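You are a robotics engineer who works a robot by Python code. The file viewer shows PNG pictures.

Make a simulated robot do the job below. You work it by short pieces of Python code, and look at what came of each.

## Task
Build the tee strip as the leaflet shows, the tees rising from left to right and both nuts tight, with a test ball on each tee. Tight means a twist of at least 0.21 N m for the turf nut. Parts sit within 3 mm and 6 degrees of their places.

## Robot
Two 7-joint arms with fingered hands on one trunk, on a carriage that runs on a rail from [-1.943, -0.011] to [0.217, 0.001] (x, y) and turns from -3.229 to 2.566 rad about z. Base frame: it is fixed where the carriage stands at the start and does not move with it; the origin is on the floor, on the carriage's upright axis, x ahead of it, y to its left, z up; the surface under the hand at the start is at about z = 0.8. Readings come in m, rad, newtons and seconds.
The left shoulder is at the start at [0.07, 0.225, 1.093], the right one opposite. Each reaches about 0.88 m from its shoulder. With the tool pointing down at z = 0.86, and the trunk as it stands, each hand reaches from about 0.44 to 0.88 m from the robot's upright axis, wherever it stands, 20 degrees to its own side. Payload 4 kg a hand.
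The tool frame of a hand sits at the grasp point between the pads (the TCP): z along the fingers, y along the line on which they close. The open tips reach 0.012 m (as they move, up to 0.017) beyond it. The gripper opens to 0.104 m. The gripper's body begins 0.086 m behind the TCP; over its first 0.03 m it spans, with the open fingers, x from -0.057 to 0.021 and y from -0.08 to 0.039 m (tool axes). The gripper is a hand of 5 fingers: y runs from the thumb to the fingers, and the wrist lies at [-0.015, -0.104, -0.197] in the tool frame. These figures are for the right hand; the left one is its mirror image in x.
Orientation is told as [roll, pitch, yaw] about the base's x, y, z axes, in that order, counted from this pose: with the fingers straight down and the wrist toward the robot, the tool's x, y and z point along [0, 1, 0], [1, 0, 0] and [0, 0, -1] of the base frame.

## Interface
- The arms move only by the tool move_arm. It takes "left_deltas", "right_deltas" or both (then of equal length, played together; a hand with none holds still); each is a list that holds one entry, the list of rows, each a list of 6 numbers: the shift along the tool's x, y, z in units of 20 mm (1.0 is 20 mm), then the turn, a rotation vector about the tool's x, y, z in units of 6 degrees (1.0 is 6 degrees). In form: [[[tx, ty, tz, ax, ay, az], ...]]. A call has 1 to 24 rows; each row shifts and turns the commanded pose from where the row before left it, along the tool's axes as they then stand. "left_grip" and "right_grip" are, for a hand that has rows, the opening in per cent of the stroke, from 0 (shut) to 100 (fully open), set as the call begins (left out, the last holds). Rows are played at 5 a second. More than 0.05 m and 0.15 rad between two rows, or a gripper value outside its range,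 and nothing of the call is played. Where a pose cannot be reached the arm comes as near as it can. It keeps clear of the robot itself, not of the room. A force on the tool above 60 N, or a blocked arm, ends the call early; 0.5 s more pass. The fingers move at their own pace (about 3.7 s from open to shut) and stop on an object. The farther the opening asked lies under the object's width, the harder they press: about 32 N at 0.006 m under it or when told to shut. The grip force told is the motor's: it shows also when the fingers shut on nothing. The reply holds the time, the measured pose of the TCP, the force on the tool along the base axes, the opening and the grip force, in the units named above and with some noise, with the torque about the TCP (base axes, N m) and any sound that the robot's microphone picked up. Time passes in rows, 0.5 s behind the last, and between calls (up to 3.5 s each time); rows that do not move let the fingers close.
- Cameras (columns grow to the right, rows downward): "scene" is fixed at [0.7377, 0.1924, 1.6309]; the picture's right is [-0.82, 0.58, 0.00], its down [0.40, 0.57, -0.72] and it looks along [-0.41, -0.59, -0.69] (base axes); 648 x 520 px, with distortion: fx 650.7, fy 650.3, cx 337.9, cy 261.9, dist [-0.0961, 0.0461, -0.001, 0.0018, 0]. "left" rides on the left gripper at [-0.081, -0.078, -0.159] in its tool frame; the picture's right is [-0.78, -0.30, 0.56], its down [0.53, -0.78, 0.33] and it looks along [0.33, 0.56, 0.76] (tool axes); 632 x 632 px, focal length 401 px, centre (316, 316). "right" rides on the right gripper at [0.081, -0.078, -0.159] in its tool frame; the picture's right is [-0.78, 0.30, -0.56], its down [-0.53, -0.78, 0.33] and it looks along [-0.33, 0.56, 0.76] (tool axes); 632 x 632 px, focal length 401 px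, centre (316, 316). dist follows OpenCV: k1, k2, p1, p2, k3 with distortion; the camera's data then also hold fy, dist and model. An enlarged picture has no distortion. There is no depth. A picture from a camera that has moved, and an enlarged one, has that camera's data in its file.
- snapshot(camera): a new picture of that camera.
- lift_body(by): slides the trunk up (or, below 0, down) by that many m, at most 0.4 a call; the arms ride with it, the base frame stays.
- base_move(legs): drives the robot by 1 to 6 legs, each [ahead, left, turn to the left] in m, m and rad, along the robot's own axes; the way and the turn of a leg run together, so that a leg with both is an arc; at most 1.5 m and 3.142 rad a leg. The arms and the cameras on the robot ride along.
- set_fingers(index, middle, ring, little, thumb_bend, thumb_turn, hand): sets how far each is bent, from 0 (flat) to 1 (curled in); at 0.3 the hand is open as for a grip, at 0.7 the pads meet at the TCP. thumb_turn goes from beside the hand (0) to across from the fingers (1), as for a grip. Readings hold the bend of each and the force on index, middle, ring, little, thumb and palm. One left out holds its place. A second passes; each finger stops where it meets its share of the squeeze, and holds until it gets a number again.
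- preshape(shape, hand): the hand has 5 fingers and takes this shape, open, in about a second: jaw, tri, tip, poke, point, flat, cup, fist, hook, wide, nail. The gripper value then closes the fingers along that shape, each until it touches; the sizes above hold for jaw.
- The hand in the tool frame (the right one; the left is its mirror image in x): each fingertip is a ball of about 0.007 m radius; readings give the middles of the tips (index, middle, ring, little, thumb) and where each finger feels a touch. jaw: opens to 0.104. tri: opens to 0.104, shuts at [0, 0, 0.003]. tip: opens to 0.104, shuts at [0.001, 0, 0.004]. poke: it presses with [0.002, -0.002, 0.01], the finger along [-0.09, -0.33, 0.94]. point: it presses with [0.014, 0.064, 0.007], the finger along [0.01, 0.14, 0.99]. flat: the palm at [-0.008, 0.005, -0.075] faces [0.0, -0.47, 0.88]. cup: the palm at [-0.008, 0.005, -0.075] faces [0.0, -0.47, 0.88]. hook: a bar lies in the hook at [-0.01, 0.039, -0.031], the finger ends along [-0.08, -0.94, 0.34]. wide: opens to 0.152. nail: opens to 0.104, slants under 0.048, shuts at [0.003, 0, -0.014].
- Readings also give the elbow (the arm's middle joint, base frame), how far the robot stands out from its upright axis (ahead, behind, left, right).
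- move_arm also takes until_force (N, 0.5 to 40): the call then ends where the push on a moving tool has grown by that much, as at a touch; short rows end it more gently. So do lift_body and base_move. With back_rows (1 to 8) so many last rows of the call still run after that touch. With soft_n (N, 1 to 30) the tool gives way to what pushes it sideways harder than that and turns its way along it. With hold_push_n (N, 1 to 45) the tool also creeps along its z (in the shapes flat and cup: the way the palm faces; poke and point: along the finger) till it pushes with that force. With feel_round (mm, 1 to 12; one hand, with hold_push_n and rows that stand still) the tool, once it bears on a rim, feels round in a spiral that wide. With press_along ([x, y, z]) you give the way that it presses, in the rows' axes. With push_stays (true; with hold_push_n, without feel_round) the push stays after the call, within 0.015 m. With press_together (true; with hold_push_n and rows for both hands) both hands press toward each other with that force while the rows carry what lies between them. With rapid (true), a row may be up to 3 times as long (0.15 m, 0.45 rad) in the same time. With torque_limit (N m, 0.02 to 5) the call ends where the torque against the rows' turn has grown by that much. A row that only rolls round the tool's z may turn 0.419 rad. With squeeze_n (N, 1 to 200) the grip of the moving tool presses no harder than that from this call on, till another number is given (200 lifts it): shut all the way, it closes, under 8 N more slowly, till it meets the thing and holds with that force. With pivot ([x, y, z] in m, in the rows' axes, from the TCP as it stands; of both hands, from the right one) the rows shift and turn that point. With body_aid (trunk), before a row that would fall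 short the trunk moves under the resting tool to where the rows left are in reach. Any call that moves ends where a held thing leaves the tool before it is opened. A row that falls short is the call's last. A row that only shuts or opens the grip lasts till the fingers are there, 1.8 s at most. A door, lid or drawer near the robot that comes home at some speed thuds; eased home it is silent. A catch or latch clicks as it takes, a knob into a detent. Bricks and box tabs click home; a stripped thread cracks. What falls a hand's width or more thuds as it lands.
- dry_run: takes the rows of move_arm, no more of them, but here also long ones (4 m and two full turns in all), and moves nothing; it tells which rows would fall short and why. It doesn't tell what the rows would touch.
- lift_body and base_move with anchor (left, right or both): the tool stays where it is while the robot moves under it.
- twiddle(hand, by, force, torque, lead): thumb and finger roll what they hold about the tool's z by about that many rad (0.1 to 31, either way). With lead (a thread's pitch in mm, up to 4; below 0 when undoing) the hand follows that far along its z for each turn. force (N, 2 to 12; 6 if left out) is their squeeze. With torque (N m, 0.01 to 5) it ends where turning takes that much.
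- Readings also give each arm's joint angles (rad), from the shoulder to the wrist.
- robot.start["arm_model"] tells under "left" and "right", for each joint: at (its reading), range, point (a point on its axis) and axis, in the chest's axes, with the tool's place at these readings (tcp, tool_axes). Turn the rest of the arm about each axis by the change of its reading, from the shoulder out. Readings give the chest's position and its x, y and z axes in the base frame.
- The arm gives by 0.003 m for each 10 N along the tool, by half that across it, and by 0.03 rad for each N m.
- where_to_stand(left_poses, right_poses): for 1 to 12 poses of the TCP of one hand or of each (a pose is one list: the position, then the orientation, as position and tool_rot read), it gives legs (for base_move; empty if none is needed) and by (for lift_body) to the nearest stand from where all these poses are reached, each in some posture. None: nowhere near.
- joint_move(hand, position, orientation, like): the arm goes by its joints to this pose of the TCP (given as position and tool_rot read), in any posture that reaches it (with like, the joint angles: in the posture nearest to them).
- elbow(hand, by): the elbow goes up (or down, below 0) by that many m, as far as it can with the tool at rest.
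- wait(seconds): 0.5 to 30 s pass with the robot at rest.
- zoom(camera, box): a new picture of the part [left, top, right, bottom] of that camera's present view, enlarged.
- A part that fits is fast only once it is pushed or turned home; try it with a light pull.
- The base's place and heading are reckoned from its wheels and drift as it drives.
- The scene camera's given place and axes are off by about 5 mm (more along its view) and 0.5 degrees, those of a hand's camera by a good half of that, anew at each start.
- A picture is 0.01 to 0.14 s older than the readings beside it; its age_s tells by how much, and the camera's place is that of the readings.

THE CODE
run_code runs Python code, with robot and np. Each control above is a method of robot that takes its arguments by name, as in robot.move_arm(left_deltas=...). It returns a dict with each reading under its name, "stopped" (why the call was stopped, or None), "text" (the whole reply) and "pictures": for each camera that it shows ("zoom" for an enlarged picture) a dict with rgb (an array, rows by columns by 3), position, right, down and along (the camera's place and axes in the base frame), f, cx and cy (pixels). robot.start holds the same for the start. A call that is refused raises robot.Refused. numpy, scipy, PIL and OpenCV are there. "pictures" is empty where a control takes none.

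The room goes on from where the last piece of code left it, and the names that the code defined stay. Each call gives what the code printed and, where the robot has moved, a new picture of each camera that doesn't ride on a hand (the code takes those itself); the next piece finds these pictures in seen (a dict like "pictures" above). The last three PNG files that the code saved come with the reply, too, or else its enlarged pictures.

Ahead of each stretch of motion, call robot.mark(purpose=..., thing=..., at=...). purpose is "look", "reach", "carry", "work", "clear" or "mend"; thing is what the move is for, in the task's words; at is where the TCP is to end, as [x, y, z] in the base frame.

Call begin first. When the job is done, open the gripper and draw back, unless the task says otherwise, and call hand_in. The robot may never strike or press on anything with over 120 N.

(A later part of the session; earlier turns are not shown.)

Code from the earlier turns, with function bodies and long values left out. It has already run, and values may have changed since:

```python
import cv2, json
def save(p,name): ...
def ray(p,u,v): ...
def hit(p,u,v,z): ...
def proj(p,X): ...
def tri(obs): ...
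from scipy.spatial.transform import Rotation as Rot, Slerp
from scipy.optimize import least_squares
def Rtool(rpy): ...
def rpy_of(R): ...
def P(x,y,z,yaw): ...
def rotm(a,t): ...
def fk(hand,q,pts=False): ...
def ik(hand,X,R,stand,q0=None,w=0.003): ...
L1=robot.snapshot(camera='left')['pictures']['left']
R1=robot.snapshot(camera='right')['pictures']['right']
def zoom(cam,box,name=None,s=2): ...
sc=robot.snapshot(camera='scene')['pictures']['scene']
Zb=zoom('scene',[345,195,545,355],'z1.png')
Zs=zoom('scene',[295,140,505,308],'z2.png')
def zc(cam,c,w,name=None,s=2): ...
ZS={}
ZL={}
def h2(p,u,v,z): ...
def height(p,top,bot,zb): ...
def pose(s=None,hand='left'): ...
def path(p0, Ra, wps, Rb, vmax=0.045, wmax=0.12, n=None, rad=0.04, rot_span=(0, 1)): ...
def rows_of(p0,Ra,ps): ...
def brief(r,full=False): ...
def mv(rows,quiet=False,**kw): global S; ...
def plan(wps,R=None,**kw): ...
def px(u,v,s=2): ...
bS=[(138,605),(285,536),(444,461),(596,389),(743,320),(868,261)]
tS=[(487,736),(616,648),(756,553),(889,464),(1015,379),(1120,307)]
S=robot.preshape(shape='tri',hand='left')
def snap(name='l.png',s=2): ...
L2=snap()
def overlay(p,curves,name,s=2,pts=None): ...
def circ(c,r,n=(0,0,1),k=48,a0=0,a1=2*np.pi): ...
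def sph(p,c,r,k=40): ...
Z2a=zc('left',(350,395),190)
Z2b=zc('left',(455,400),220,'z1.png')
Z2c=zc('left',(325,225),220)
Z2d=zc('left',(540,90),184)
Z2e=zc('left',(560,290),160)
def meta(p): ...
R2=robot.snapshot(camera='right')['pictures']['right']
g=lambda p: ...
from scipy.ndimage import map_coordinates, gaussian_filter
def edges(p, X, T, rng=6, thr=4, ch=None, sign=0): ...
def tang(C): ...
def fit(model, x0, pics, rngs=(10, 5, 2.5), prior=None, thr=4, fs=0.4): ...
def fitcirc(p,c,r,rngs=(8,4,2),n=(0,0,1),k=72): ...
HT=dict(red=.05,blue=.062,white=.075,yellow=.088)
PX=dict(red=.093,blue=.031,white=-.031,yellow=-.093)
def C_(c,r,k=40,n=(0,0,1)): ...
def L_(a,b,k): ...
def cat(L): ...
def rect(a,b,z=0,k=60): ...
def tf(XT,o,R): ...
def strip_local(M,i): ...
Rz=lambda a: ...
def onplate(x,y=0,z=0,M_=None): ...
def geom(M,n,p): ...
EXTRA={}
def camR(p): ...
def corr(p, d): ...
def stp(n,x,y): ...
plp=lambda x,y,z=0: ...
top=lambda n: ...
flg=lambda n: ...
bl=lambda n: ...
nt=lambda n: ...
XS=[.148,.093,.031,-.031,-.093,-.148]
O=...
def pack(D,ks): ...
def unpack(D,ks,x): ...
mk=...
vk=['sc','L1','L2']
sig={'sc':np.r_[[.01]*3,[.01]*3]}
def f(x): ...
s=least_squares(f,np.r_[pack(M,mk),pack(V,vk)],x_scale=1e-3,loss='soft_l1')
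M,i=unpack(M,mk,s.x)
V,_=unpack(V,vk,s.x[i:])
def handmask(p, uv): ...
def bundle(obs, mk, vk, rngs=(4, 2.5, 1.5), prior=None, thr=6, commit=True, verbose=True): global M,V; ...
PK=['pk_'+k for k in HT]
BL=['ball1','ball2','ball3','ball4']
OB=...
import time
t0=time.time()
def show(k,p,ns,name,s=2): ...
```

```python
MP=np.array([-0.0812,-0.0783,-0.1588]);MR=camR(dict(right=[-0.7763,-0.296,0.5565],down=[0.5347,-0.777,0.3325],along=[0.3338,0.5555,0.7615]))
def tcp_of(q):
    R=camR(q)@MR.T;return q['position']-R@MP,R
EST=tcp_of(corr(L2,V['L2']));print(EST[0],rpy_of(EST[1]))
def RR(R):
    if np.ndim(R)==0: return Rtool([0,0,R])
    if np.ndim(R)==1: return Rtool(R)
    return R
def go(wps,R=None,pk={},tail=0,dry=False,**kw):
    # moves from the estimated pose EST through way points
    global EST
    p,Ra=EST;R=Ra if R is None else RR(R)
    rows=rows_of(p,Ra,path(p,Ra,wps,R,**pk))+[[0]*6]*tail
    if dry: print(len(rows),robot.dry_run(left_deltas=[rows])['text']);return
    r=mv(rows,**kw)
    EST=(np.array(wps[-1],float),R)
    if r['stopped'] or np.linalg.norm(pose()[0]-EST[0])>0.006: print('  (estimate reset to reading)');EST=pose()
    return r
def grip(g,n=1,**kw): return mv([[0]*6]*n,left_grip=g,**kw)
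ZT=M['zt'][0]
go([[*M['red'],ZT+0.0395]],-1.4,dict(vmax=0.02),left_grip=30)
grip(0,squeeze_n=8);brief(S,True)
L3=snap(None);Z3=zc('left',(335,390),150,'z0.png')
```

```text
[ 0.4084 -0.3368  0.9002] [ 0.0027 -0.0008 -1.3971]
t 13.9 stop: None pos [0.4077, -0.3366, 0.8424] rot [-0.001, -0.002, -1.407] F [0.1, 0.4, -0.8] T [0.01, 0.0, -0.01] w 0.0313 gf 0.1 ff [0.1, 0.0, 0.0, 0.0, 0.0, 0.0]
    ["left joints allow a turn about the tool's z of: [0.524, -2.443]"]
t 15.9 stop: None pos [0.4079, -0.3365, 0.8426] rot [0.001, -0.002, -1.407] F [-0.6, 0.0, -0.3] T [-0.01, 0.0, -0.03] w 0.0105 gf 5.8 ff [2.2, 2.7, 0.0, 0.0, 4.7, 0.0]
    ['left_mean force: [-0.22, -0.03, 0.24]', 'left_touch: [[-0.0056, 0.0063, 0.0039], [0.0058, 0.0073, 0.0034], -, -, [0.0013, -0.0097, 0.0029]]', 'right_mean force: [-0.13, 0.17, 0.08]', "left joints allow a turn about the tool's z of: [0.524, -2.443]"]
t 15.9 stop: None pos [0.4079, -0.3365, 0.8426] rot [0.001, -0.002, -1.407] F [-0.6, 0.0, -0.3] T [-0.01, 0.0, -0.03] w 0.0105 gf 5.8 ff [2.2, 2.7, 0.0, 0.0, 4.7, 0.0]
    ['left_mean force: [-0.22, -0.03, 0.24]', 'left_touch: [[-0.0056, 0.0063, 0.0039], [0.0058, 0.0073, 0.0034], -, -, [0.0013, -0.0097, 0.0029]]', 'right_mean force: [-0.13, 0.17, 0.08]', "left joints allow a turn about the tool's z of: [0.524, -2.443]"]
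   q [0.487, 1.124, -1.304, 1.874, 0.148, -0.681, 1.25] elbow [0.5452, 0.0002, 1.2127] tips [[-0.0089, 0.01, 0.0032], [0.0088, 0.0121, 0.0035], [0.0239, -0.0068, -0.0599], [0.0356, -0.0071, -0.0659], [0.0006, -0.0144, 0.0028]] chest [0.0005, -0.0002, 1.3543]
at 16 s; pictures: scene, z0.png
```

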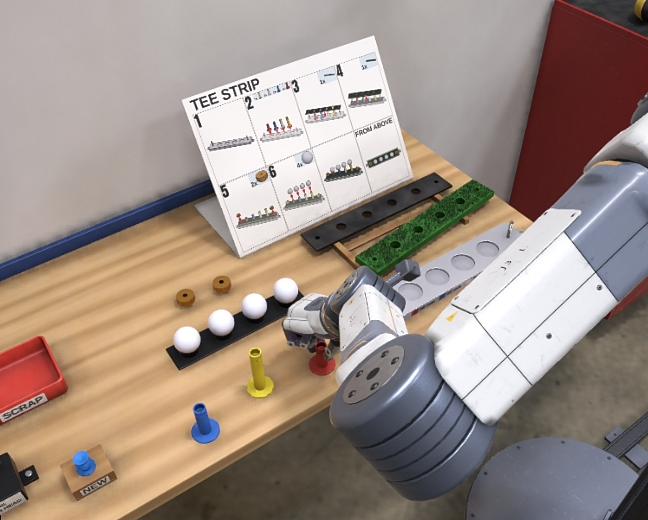

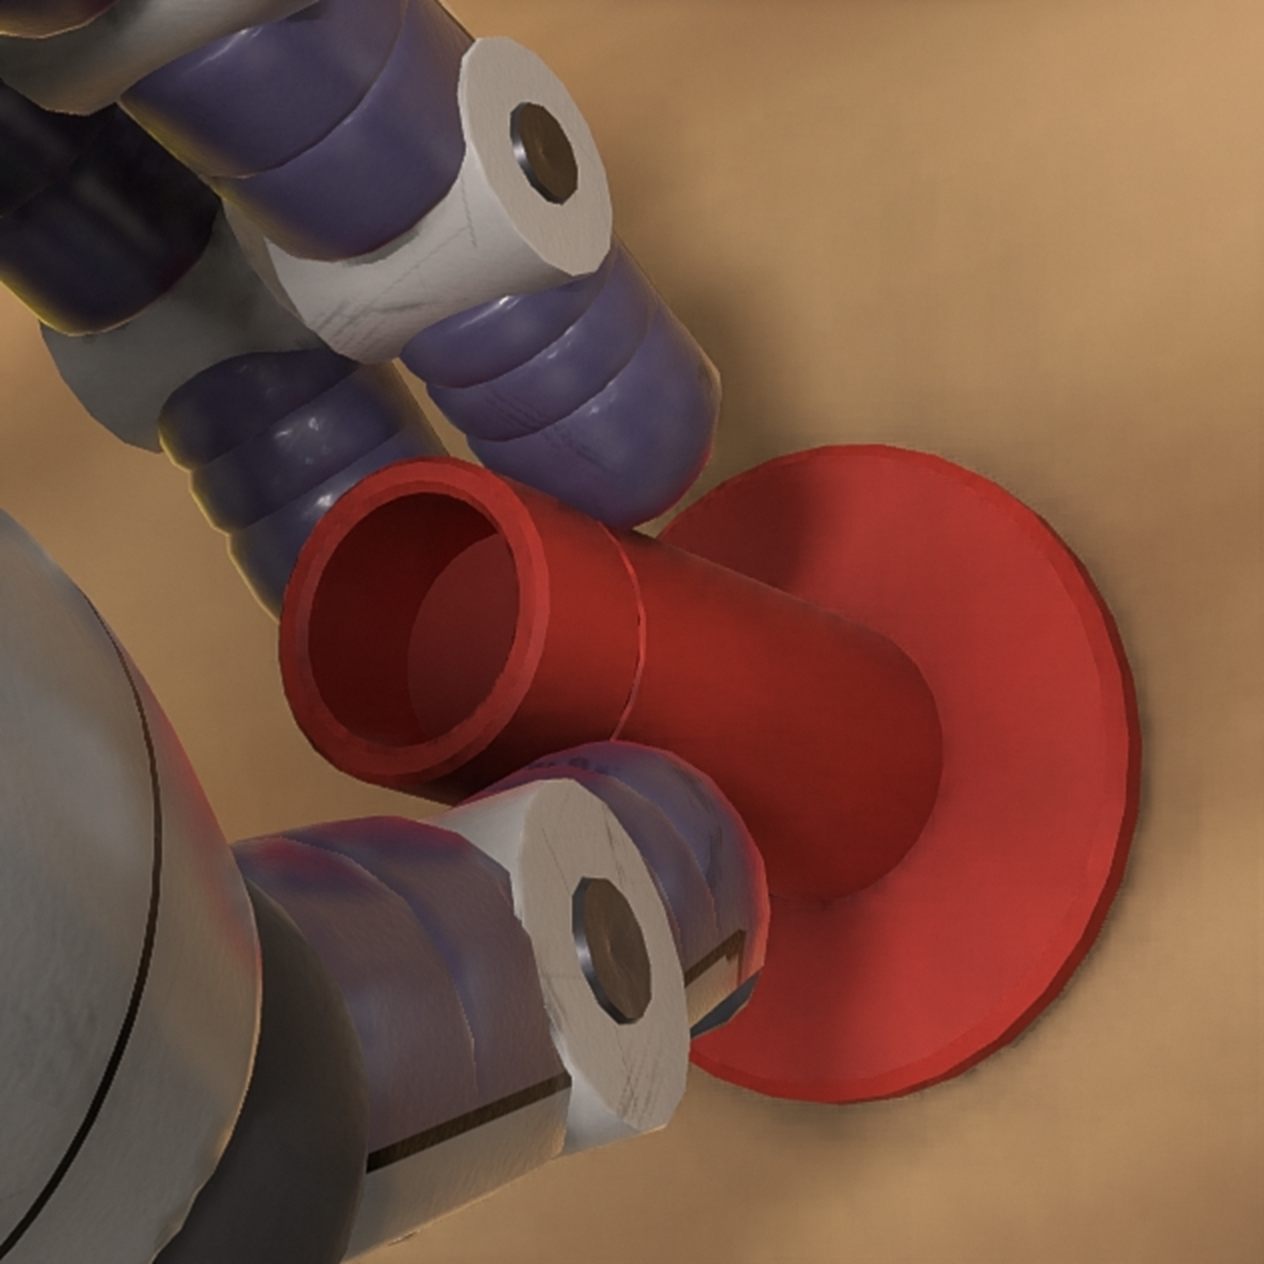

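```python
NV=[10];VIEWS={}
def locate(objs,zooms=(),name=None,rngs=(6,3,1.5)):
    global EST
    NV[0]+=1;k='V%d'%NV[0];V[k]=np.zeros(6)
    p=snap(None);ob=[(k,p,objs)]
    bundle(ob,[],[k],rngs=rngs,verbose=False)
    for c,w in zooms: ob.append((k,zc('left',c,w),objs))
    bundle(ob,[],[k],rngs=(3,1.5),verbose=True)
    EST=tcp_of(corr(p,V[k]));VIEWS[k]=(ob,dict(S),EST)
    print(k,'TCP by camera',EST[0],rpy_of(EST[1]),'minus reading',EST[0]-pose()[0],rpy_of(EST[1])-S['left_tool_rot'])
    if name: show(k,p,objs,name)
    return k
def tee_model(n):
    def m(x,p):
        a=np.array([x[3],x[4],1.]);a/=np.linalg.norm(a);b=np.array(x[:3])
        L=[C_(b+a*HT[n],M['ri'][0],40,a),C_(b+a*M['rf'][1],M['rf'][0],72,a)]
        d=p['position']-b;d=d-a*(d@a);D=np.linalg.norm(d);d/=D;e=np.cross(a,d);r=.009
        for sg in (1,-1):
            o=b+r*(r/D*d+sg*np.sqrt(1-(r/D)**2)*e);L.append(L_(o+a*.006,o+a*(HT[n]-.002),16))
        return cat(L)
    return m
def held_tee(n,k,gz,name='z0.png',scene=True,x0=None):
    b=EST[0]+EST[1]@np.array([0,-0.001,gz]) if x0 is None else x0[:3]
    p0=corr(VIEWS[k][0][0][1],V[k]);uv=proj(p0,b+[0,0,HT[n]*.4])
    pics=[corr(zc('left',uv,130+HT[n]*1000*.8),V[k])]
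    if scene: pics.append(corr(zc('scene',proj(corr(sc,V['sc']),b+[0,0,.02]),108),V['sc']))
    m=tee_model(n)
    x,E,q=fit(m,[*b,0,0] if x0 is None else x0,pics[:1],(14,8,4,2),thr=6)
    print('hand only',x,q)
    if scene: x,E,q=fit(m,x,pics,(4,2),thr=6);print('both',x,q)
    print('in tool',EST[1].T@(x[:3]-EST[0]))
    overlay(pics[0],[m(x,pics[0])[0],geom(M,'pk_'+n,None)[0]],name)
    if scene: overlay(pics[1],[m(x,pics[1])[0],geom(M,'pk_'+n,None)[0]],'z1.png')
    return x
k=locate(['white','ball3','ball4','nut1','nut2','plate','black','turf'],[((500,400),250),((330,170),250)])
x=held_tee('red',k,.0395,scene=False)
tgt=onplate(PX['red'])
robot.mark(purpose="carry",thing="red tee",at=[float(tgt[0]),float(tgt[1]),float(tgt[2]-.004+.0395)])
go([[*EST[0][:2],0.945],[*tgt[:2],0.945],[*tgt[:2],tgt[2]+.0395+.007]],-1.4,dict(vmax=0.035,rad=0.04))
k=locate(['plate','studs','black','turf']+PK[1:],[((500,300),260),((400,130),260)],'l.png')
x=held_tee('red',k,.0395);print('offset to pocket',x[:3]-tgt)
```

```text
V11/white:75,0.24 V11/ball3:40,0.32 V11/ball4:40,0.20 V11/nut1:62,0.14 V11/nut2:61,0.19 V11/plate:26,0.84 V11/black:11,0.24 V11/turf:15,0.05 V11/white:69,0.20 V11/plate:4,0.11 V11/ball3:40,0.10 V11/ball4:40,0.09 V11/nut2:61,0.23
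{} {'V11': array([ 0.0006,  0.0002, -0.0006,  0.0019, -0.0007,  0.0012])}
V11 TCP by camera [ 0.4081 -0.3373  0.8429] [ 0.0025  0.0003 -1.4055] minus reading [ 0.0002 -0.0008  0.0003] [0.0015 0.0023 0.0015]
hand only [ 0.4079 -0.3357  0.8031  0.0048 -0.008 ] (106, 0.22, 0.89)
in tool [-0.0001 -0.0016  0.0399]
t 19.0 stop: None pos [0.2021, -0.3681, 0.8655] rot [-0.003, 0.004, -1.399] F [-0.6, -0.3, -0.3] T [-0.01, 0.02, -0.01] w 0.0106 gf 5.5 ff [2.8, 3.1, 0.0, 0.0, 4.9, 0.0]
    ['left_touch: [[-0.0048, 0.0061, 0.0046], [0.0058, 0.0061, 0.0023], -, -, [-0.0002, -0.0095, 0.0028]]', "left joints allow a turn about the tool's z of: [1.222, -1.396]"]
V12/plate:62,0.45 V12/black:194,0.30 V12/turf:205,0.28 V12/pk_blue:46,0.22 V12/pk_white:28,0.23 V12/plate:27,0.15 V12/turf:63,0.17 V12/pk_blue:43,0.51 V12/pk_white:25,0.37 V12/black:146,0.13 V12/turf:104,0.19
{} {'V12': array([-0.0008,  0.    , -0.0008,  0.0023, -0.0003, -0.0013])}
V12 TCP by camera [ 0.2019 -0.3687  0.8658] [-0.0024  0.0045 -1.3971] minus reading [-0.0002 -0.0006  0.0003] [0.0006 0.0005 0.0019]
hand only [ 0.2025 -0.3665  0.8257 -0.0134 -0.0273] (103, 0.21, 0.87)
both [ 0.2024 -0.3664  0.826  -0.0158 -0.0267] (164, 0.28, 0.84)
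in tool [ 0.0011 -0.002   0.0398]
offset to pocket [0.0011 0.0015 0.0067]
at 19 s; pictures: scene, l.png, z0.png, z1.png
```

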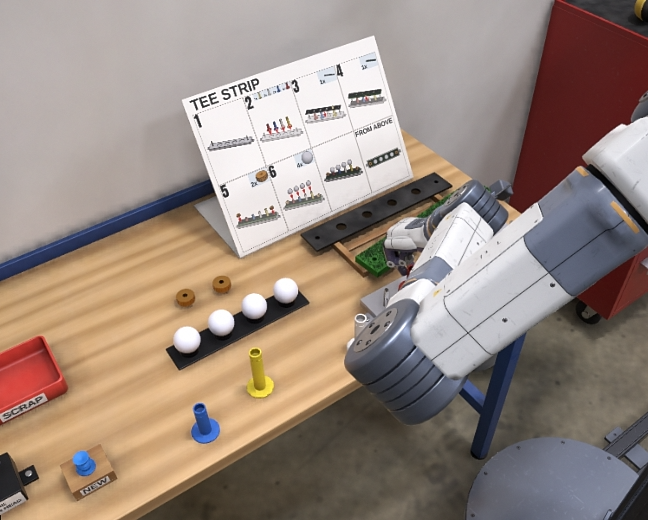

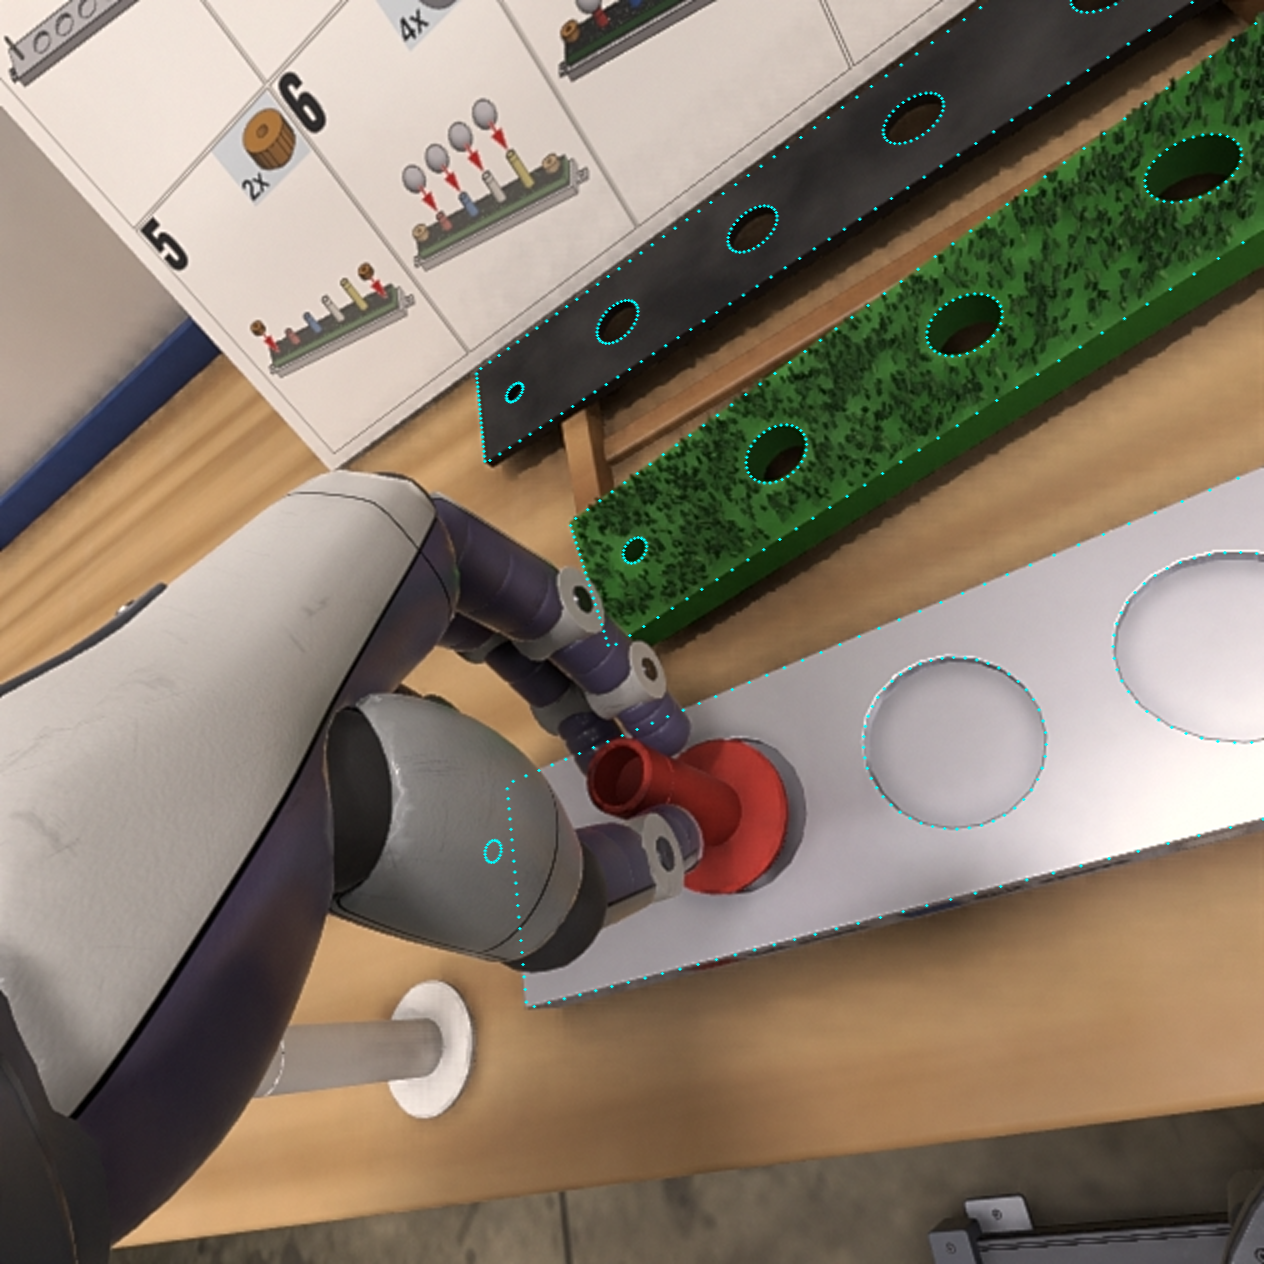

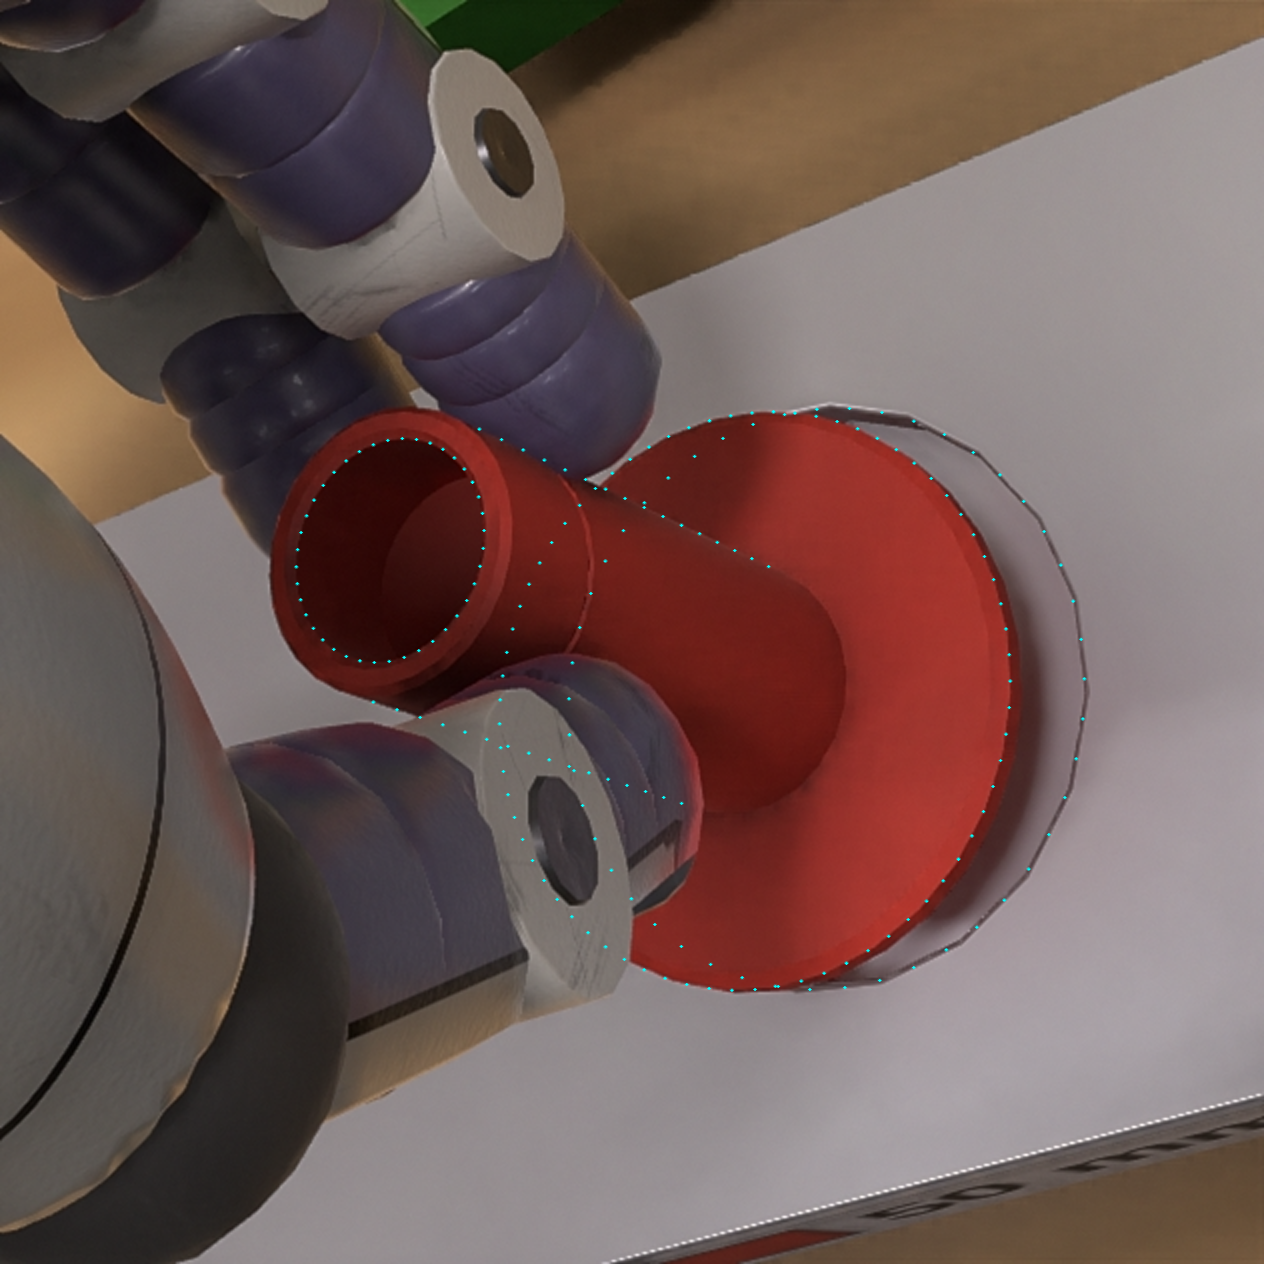

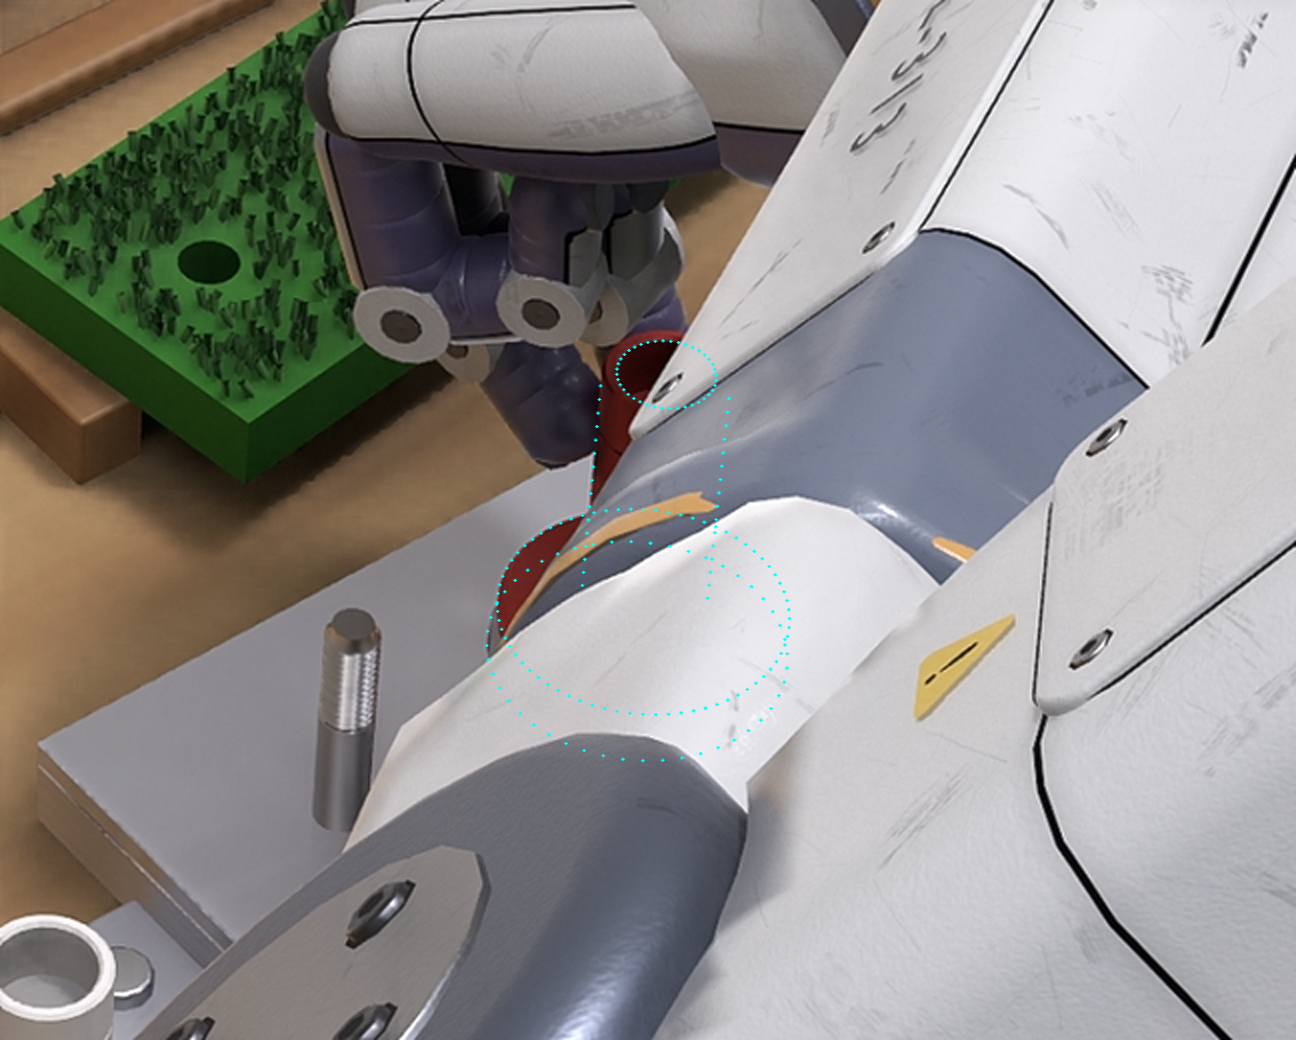

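```python
def upright(x):
    a=np.array([x[3],x[4],1.]);a/=np.linalg.norm(a);return Rot.from_rotvec(np.cross(a,[0,0,1])).as_matrix()
def seat_tee(n,x):
    tgt=onplate(PX[n]);D=upright(x);off=D@(EST[0]-x[:3])
    go([tgt+off+[0,0,.003],tgt+off+[0,0,-.0052]],D@EST[1],dict(n=5,rad=0.002,rot_span=(0,.4)),until_force=3)
seat_tee('red',x)
k=locate(['plate','black','turf']+PK[1:],[((500,300),260),((400,130),260)])
x=held_tee('red',k,.0395,scene=False);print('offset to pocket',x[:3]-tgt)
```

```text
t 20.5 stop: None pos [0.2018, -0.3697, 0.8528] rot [-0.025, -0.022, -1.396] F [-0.8, -1.0, 1.1] T [0.02, 0.02, -0.02] w 0.0106 gf 5.9 ff [2.7, 3.4, 0.0, 0.1, 5.3, 0.1]
    ['left_touch: [[-0.0052, 0.0068, 0.0042], [0.0063, 0.0069, 0.0033], -, -, [0.0, -0.0091, 0.0027]]', "left joints allow a turn about the tool's z of: [1.396, -1.571]"]
V13/plate:57,0.41 V13/black:203,0.31 V13/turf:202,0.29 V13/pk_blue:48,0.22 V13/pk_white:28,0.19 V13/plate:26,0.14 V13/turf:49,0.18 V13/pk_blue:36,0.50 V13/pk_white:22,0.61 V13/black:132,0.20 V13/turf:106,0.18
{} {'V13': array([-0.0001,  0.001 ,  0.0002,  0.0008, -0.0022,  0.0009])}
V13 TCP by camera [ 0.2008 -0.3695  0.8543] [-0.023  -0.0215 -1.3967] minus reading [-0.001   0.0002  0.0015] [ 0.002   0.0005 -0.0007]
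hand only [ 0.2009 -0.3683  0.8144 -0.0026  0.0011] (89, 0.32, 0.8)
in tool [ 0.0012 -0.002   0.0398]
offset to pocket [-0.0004 -0.0004 -0.0048]
at 20 s; pictures: scene, z0.png
```

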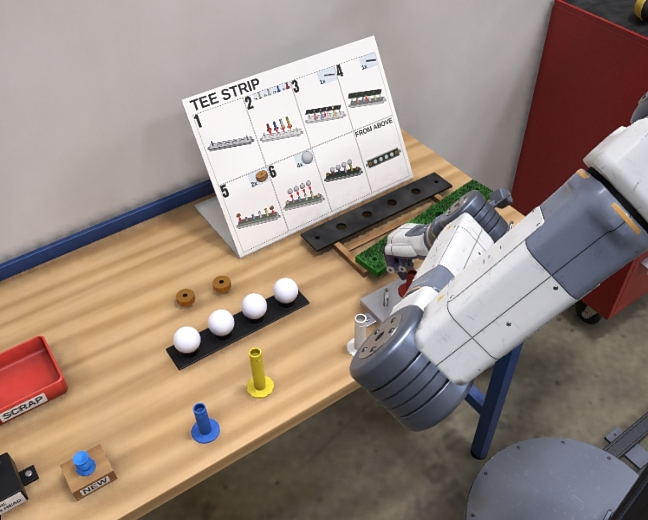

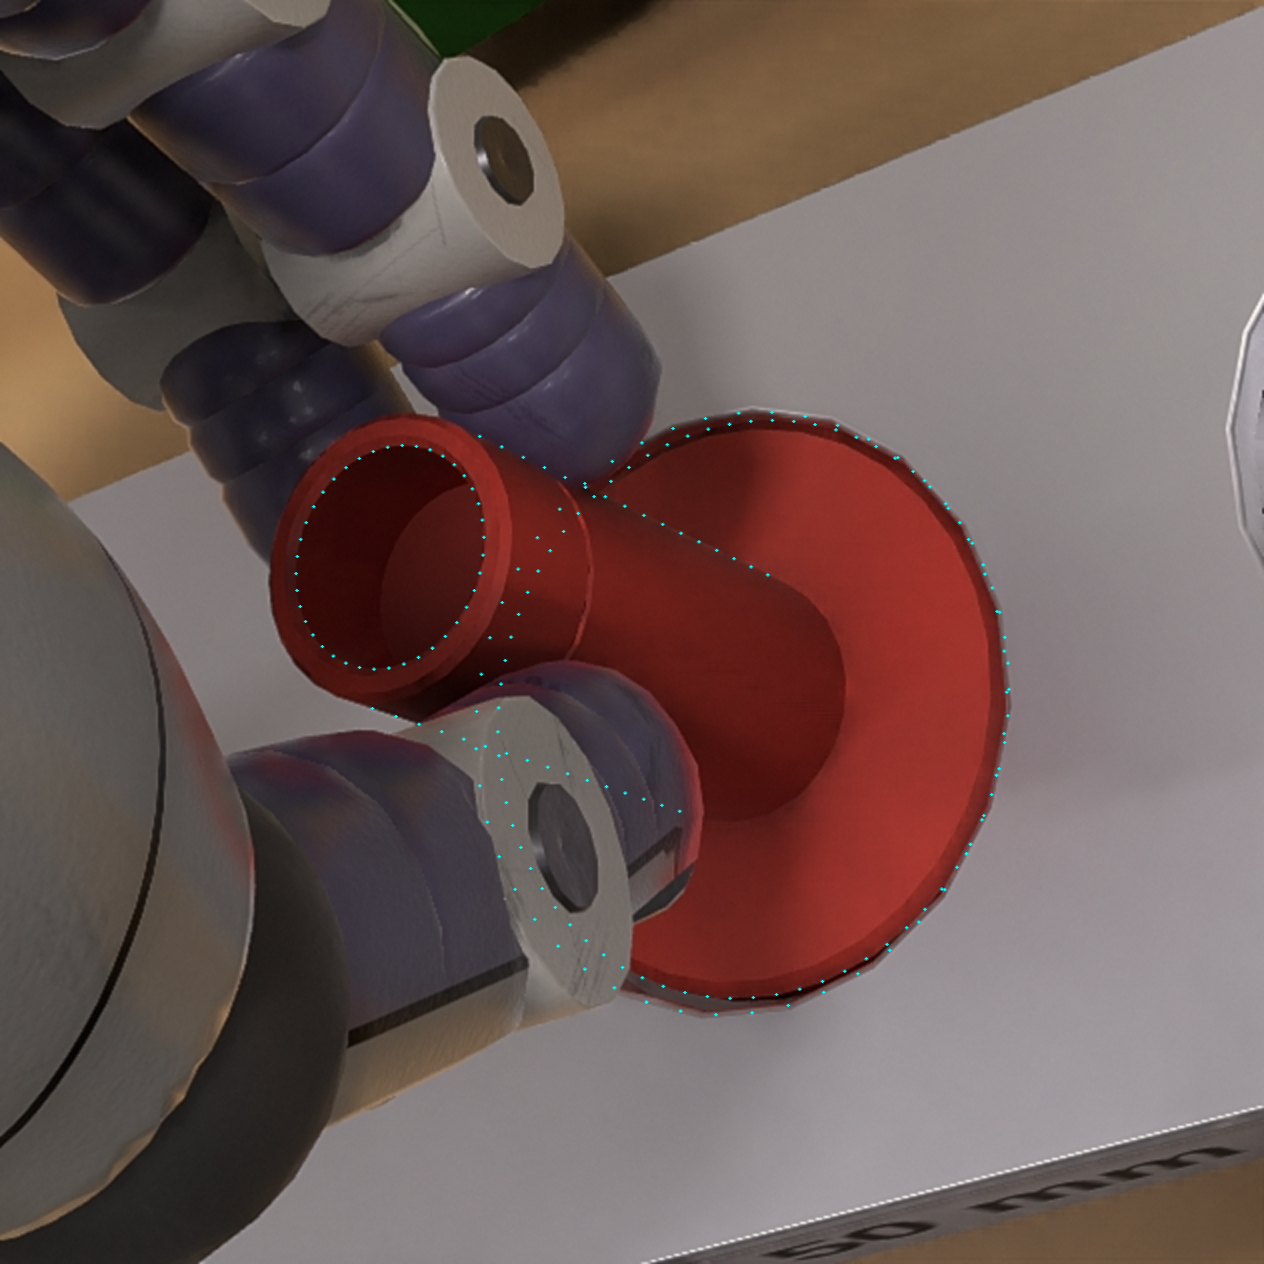

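```python
fl=lambda a:[round(float(v),4) for v in a]
GZ={n:HT[n]-0.0125 for n in HT}
def placed(n):
    M['in_'+n]=onplate(PX[n])[:2]
    EXTRA['in_'+n]=lambda m,p,n=n: tee_in(m,p,n)
M['dp']=np.array([.0043])
def tee_in(m,p,n):
    X,T=tee_model(n)([*m['in_'+n],m['zt'][0]+m['hp'][0]-m['dp'][0],0,0],p);keep=np.r_[0:40,112:144];return X[keep],T[keep]
def reach_tee(n,yaw,zc_=0.935):
    t=[*M[n],ZT+GZ[n]]
    robot.mark(purpose="reach",thing=n+" tee",at=fl(t))
    go([[*EST[0][:2],zc_],[*t[:2],zc_],t],yaw,dict(vmax=0.042,rad=0.035))
robot.mark(purpose="clear",thing="red tee",at=fl(EST[0]))
grip(34);placed('red')
reach_tee('blue',-1.2)
k=locate(['yellow']+BL+['nut1','nut2'],[((500,300),260),((450,150),260)],'l.png')
x=held_tee('blue',k,GZ['blue'],scene=False)
zc('scene',(405,285),108,'z1.png')
```

```text
t 21.9 stop: None pos [0.2022, -0.3684, 0.8528] rot [-0.025, -0.022, -1.396] F [0.8, -0.2, 0.2] T [-0.03, 0.03, 0.02] w 0.0357 gf 0.0 ff [0.0, 0.0, 0.0, 0.0, 0.0, 0.1]
    ['left_mean force: [0.12, 0.07, 0.74]', 'right_mean force: [-0.13, 0.11, 0.01]', "left joints allow a turn about the tool's z of: [1.396, -1.571]"]
t 26.3 stop: None pos [0.615, -0.3348, 0.8527] rot [-0.001, -0.001, -1.201] F [0.9, 0.6, 0.3] T [0.0, 0.0, 0.01] w 0.0357 gf 0.1 ff [0.0, 0.1, 0.0, 0.0, 0.0, 0.1]
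    ["left joints allow a turn about the tool's z of: [0.0, -2.967]"]
V14/yellow:66,0.21 V14/ball1:40,0.21 V14/ball2:40,0.16 V14/ball3:10,0.11 V14/nut1:49,0.25 V14/yellow:63,0.14 V14/ball1:10,0.11 V14/yellow:24,0.16 V14/ball1:40,0.10 V14/ball2:40,0.31 V14/nut1:13,0.18
{} {'V14': array([-0.0005, -0.0004, -0.0005,  0.0023, -0.0006,  0.0003])}
V14 TCP by camera [ 0.6159 -0.3348  0.8528] [ 0.0014 -0.0012 -1.2007] minus reading [ 0.0009 -0.      0.0001] [ 0.0024 -0.0002  0.0003]
hand only [ 0.6157 -0.3343  0.803  -0.0009 -0.0006] (121, 0.15, 0.94)
in tool [-0.     -0.0006  0.0499]
at 26 s; pictures: scene, l.png, z0.png, z1.png
```

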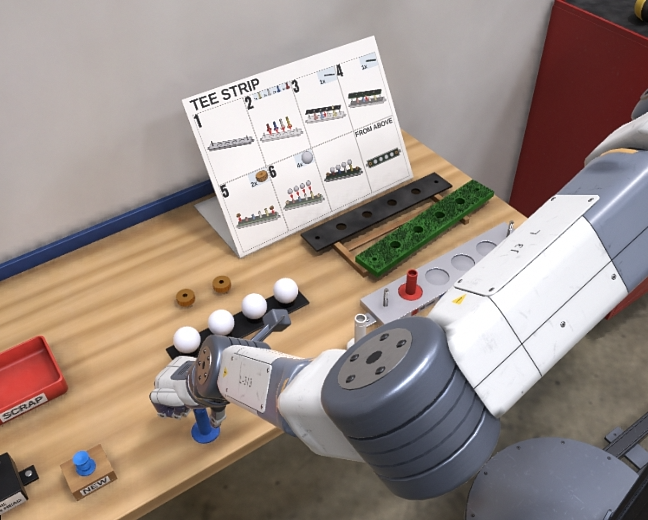

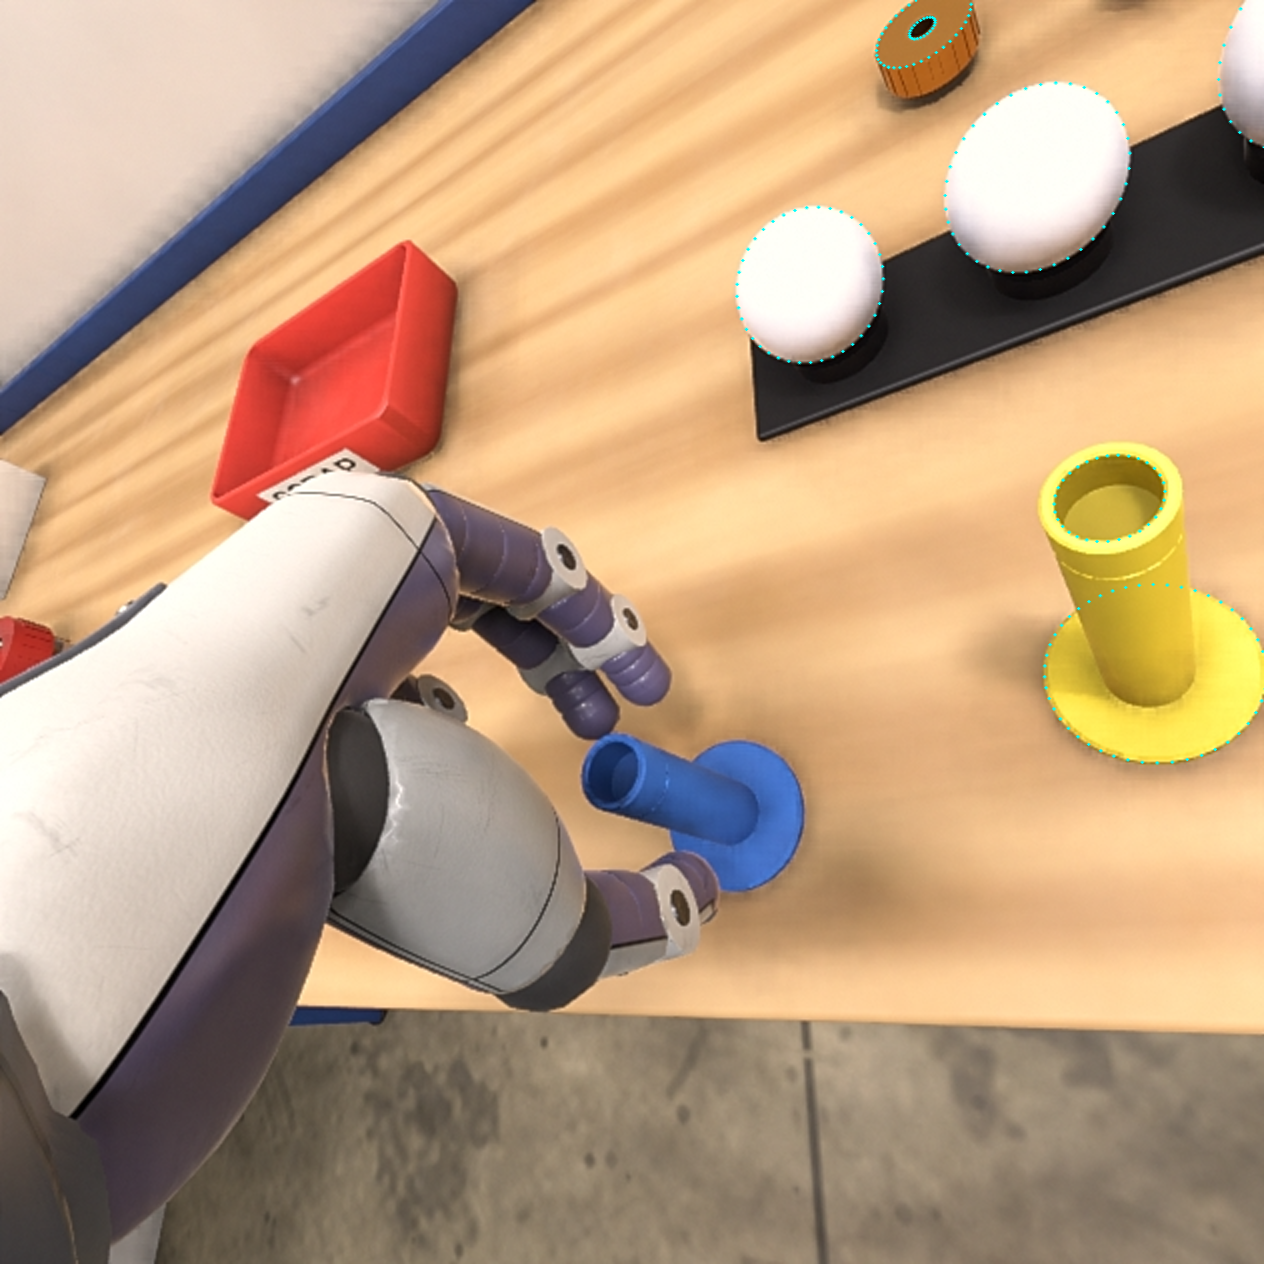

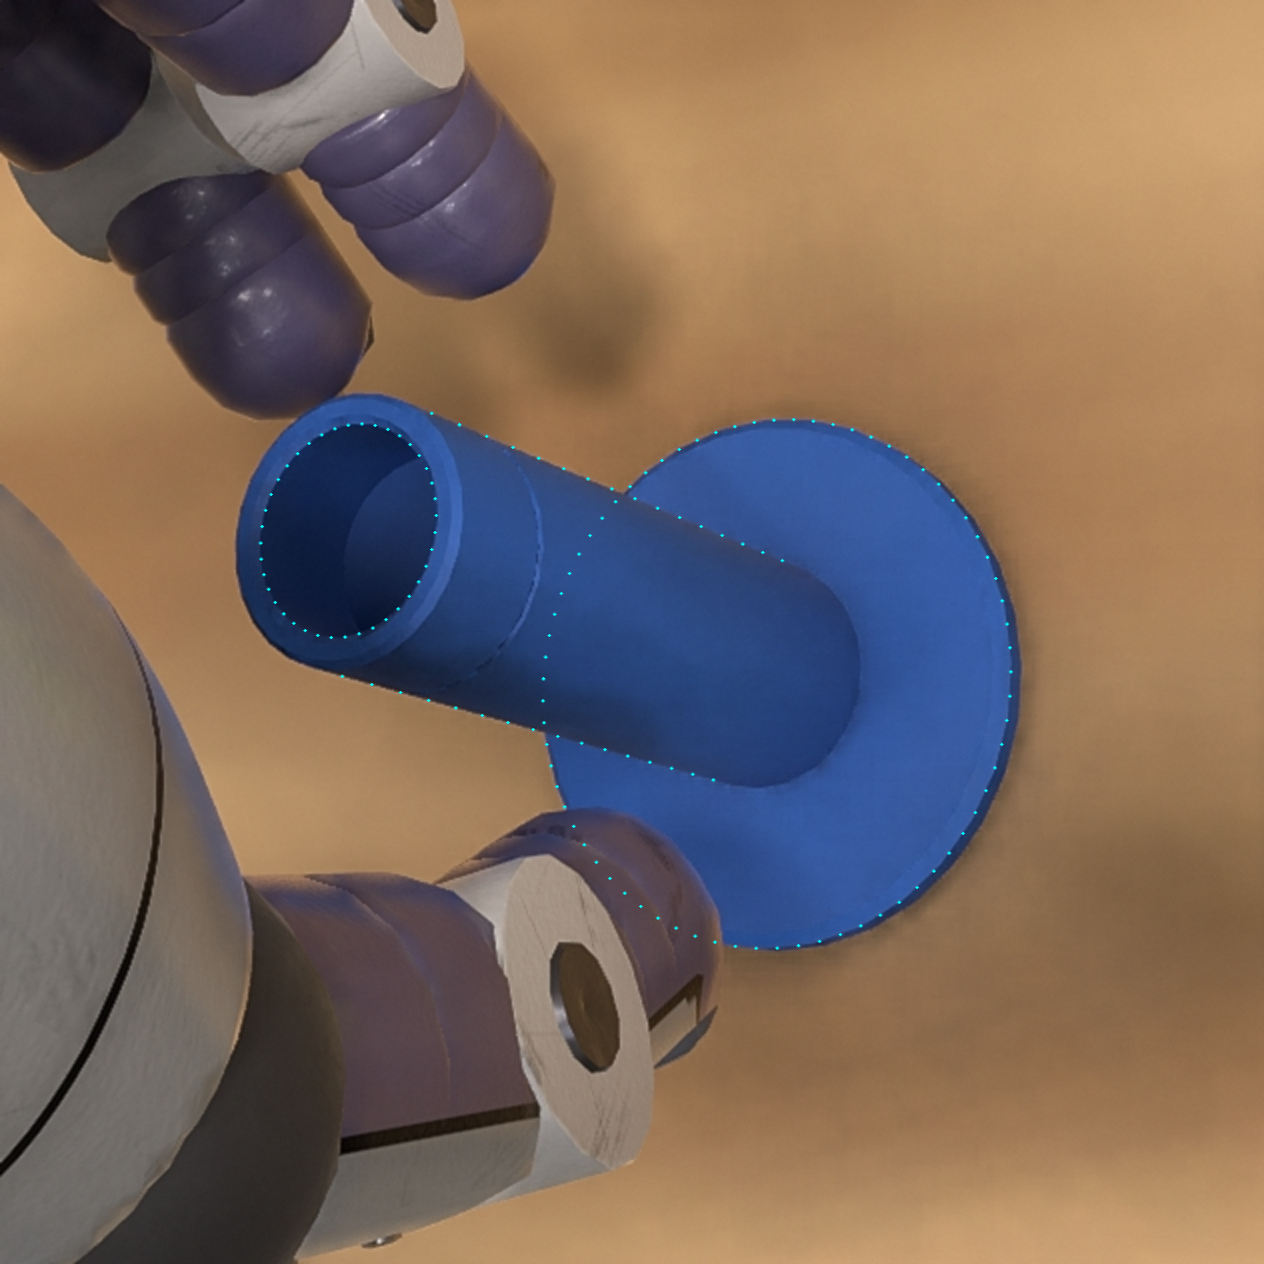

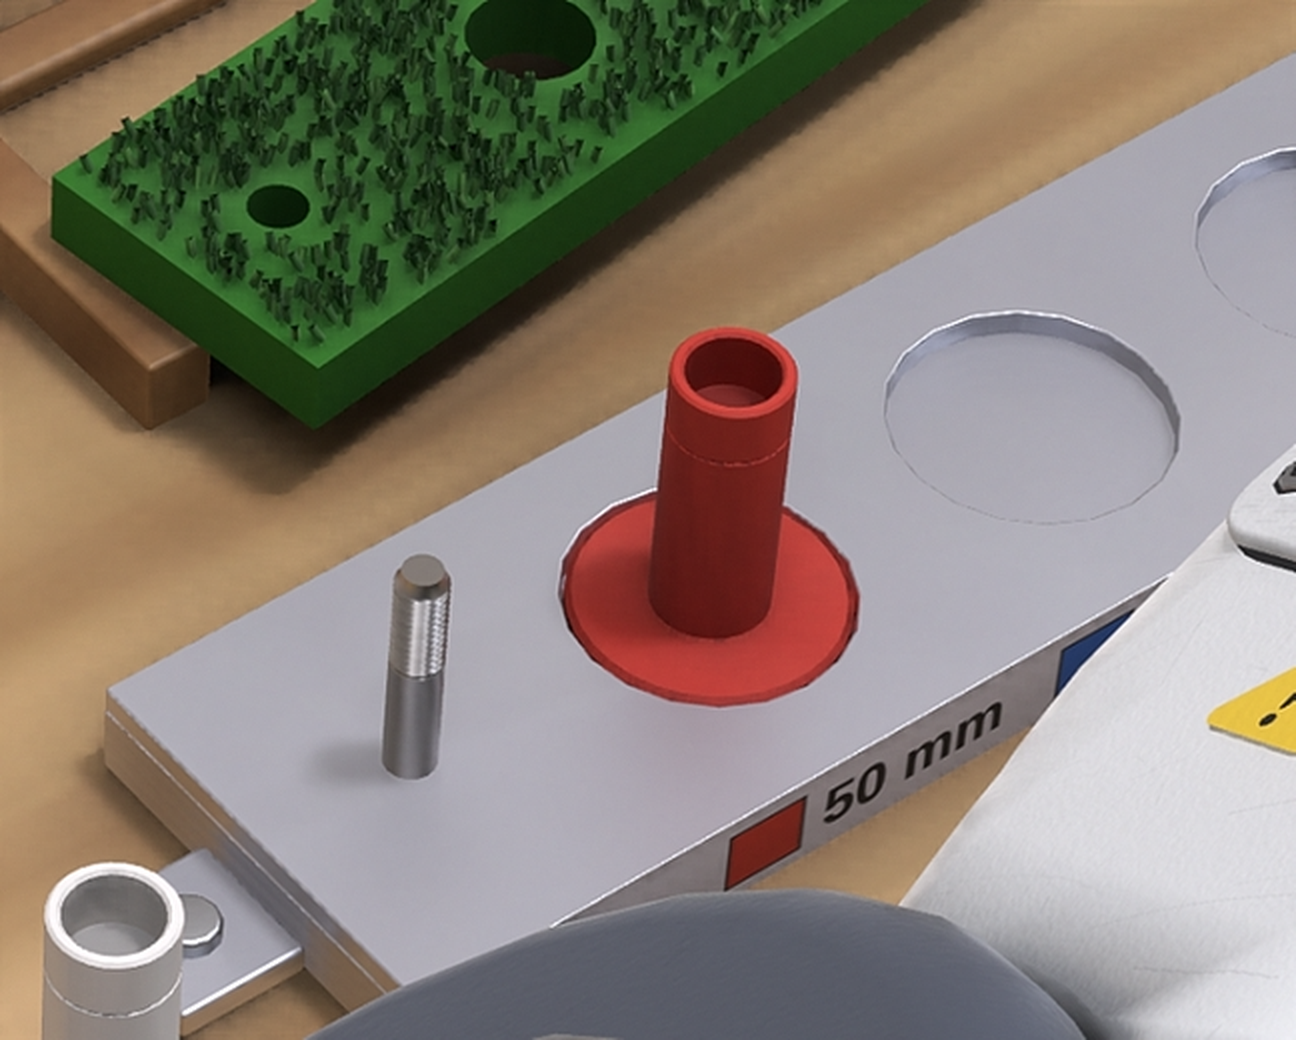

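```python
def carry_tee(n,zfl,yaw,objs):
    global tgt
    grip(0,squeeze_n=8)
    assert S['left_finger forces'][4]>2 and S['left_width']>0.007
    tgt=onplate(PX[n]);R=RR(yaw);off=-R@np.array([0.0005,-0.0017,GZ[n]+.0004])
    robot.mark(purpose="carry",thing=n+" tee",at=fl(tgt+off-[0,0,.0045]))
    h=tgt+off+[0,0,.007]
    go([[*EST[0][:2],zfl+GZ[n]],[*h[:2],zfl+GZ[n]],h],R,dict(vmax=0.04,rad=0.035))
    k=locate(objs,[((500,300),260),((400,130),260)],'l.png')
    x=held_tee(n,k,GZ[n],scene=False);print('offset to pocket',x[:3]-tgt)
    return x
x=carry_tee('blue',0.915,-1.45,['plate','black','turf']+PK[2:])
```

```text
t 28.2 stop: None pos [0.6152, -0.3347, 0.8526] rot [-0.001, -0.001, -1.201] F [-0.3, 0.1, -0.3] T [0.02, 0.02, -0.03] w 0.0105 gf 6.9 ff [2.9, 2.8, 0.1, 0.0, 5.5, 0.0]
    ['left_mean force: [-0.06, 0.21, 0.37]', 'left_touch: [[-0.0055, 0.0058, 0.0041], [0.0064, 0.0081, 0.0027], -, -, [0.001, -0.0074, 0.0033]]', 'right_mean force: [0.03, 0.01, -0.1]', "left joints allow a turn about the tool's z of: [0.0, -2.967]"]
t 32.7 stop: None pos [0.1371, -0.3691, 0.8744] rot [-0.004, -0.006, -1.449] F [0.0, 0.0, -0.8] T [0.04, 0.02, 0.03] w 0.0076 gf 7.9 ff [4.5, 4.5, 0.0, 0.0, 7.9, 0.0]
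    ['left_touch: [[-0.0046, 0.0046, 0.0043], [0.0052, 0.0076, 0.0042], -, -, [0.0008, -0.0075, 0.0032]]', "left joints allow a turn about the tool's z of: [1.396, -1.222]"]
V15/plate:80,0.44 V15/black:219,0.32 V15/turf:230,0.28 V15/pk_white:48,0.26 V15/pk_yellow:31,0.19 V15/plate:30,0.14 V15/turf:59,0.18 V15/pk_white:40,0.48 V15/pk_yellow:25,0.33 V15/black:177,0.15 V15/turf:107,0.19
{} {'V15': array([-0.0006,  0.0001, -0.0004,  0.0012,  0.0002, -0.0015])}
V15 TCP by camera [ 0.137  -0.3703  0.8757] [-0.0031 -0.0054 -1.4476] minus reading [-0.0001 -0.0012  0.0013] [0.0009 0.0006 0.0014]
hand only [ 0.1382 -0.3699  0.8256  0.0007  0.003 ] (100, 0.19, 0.87)
in tool [ 0.0013 -0.0005  0.0501]
offset to pocket [-0.0012 -0.0019  0.0063]
at 33 s; pictures: scene, l.png, z0.png
```

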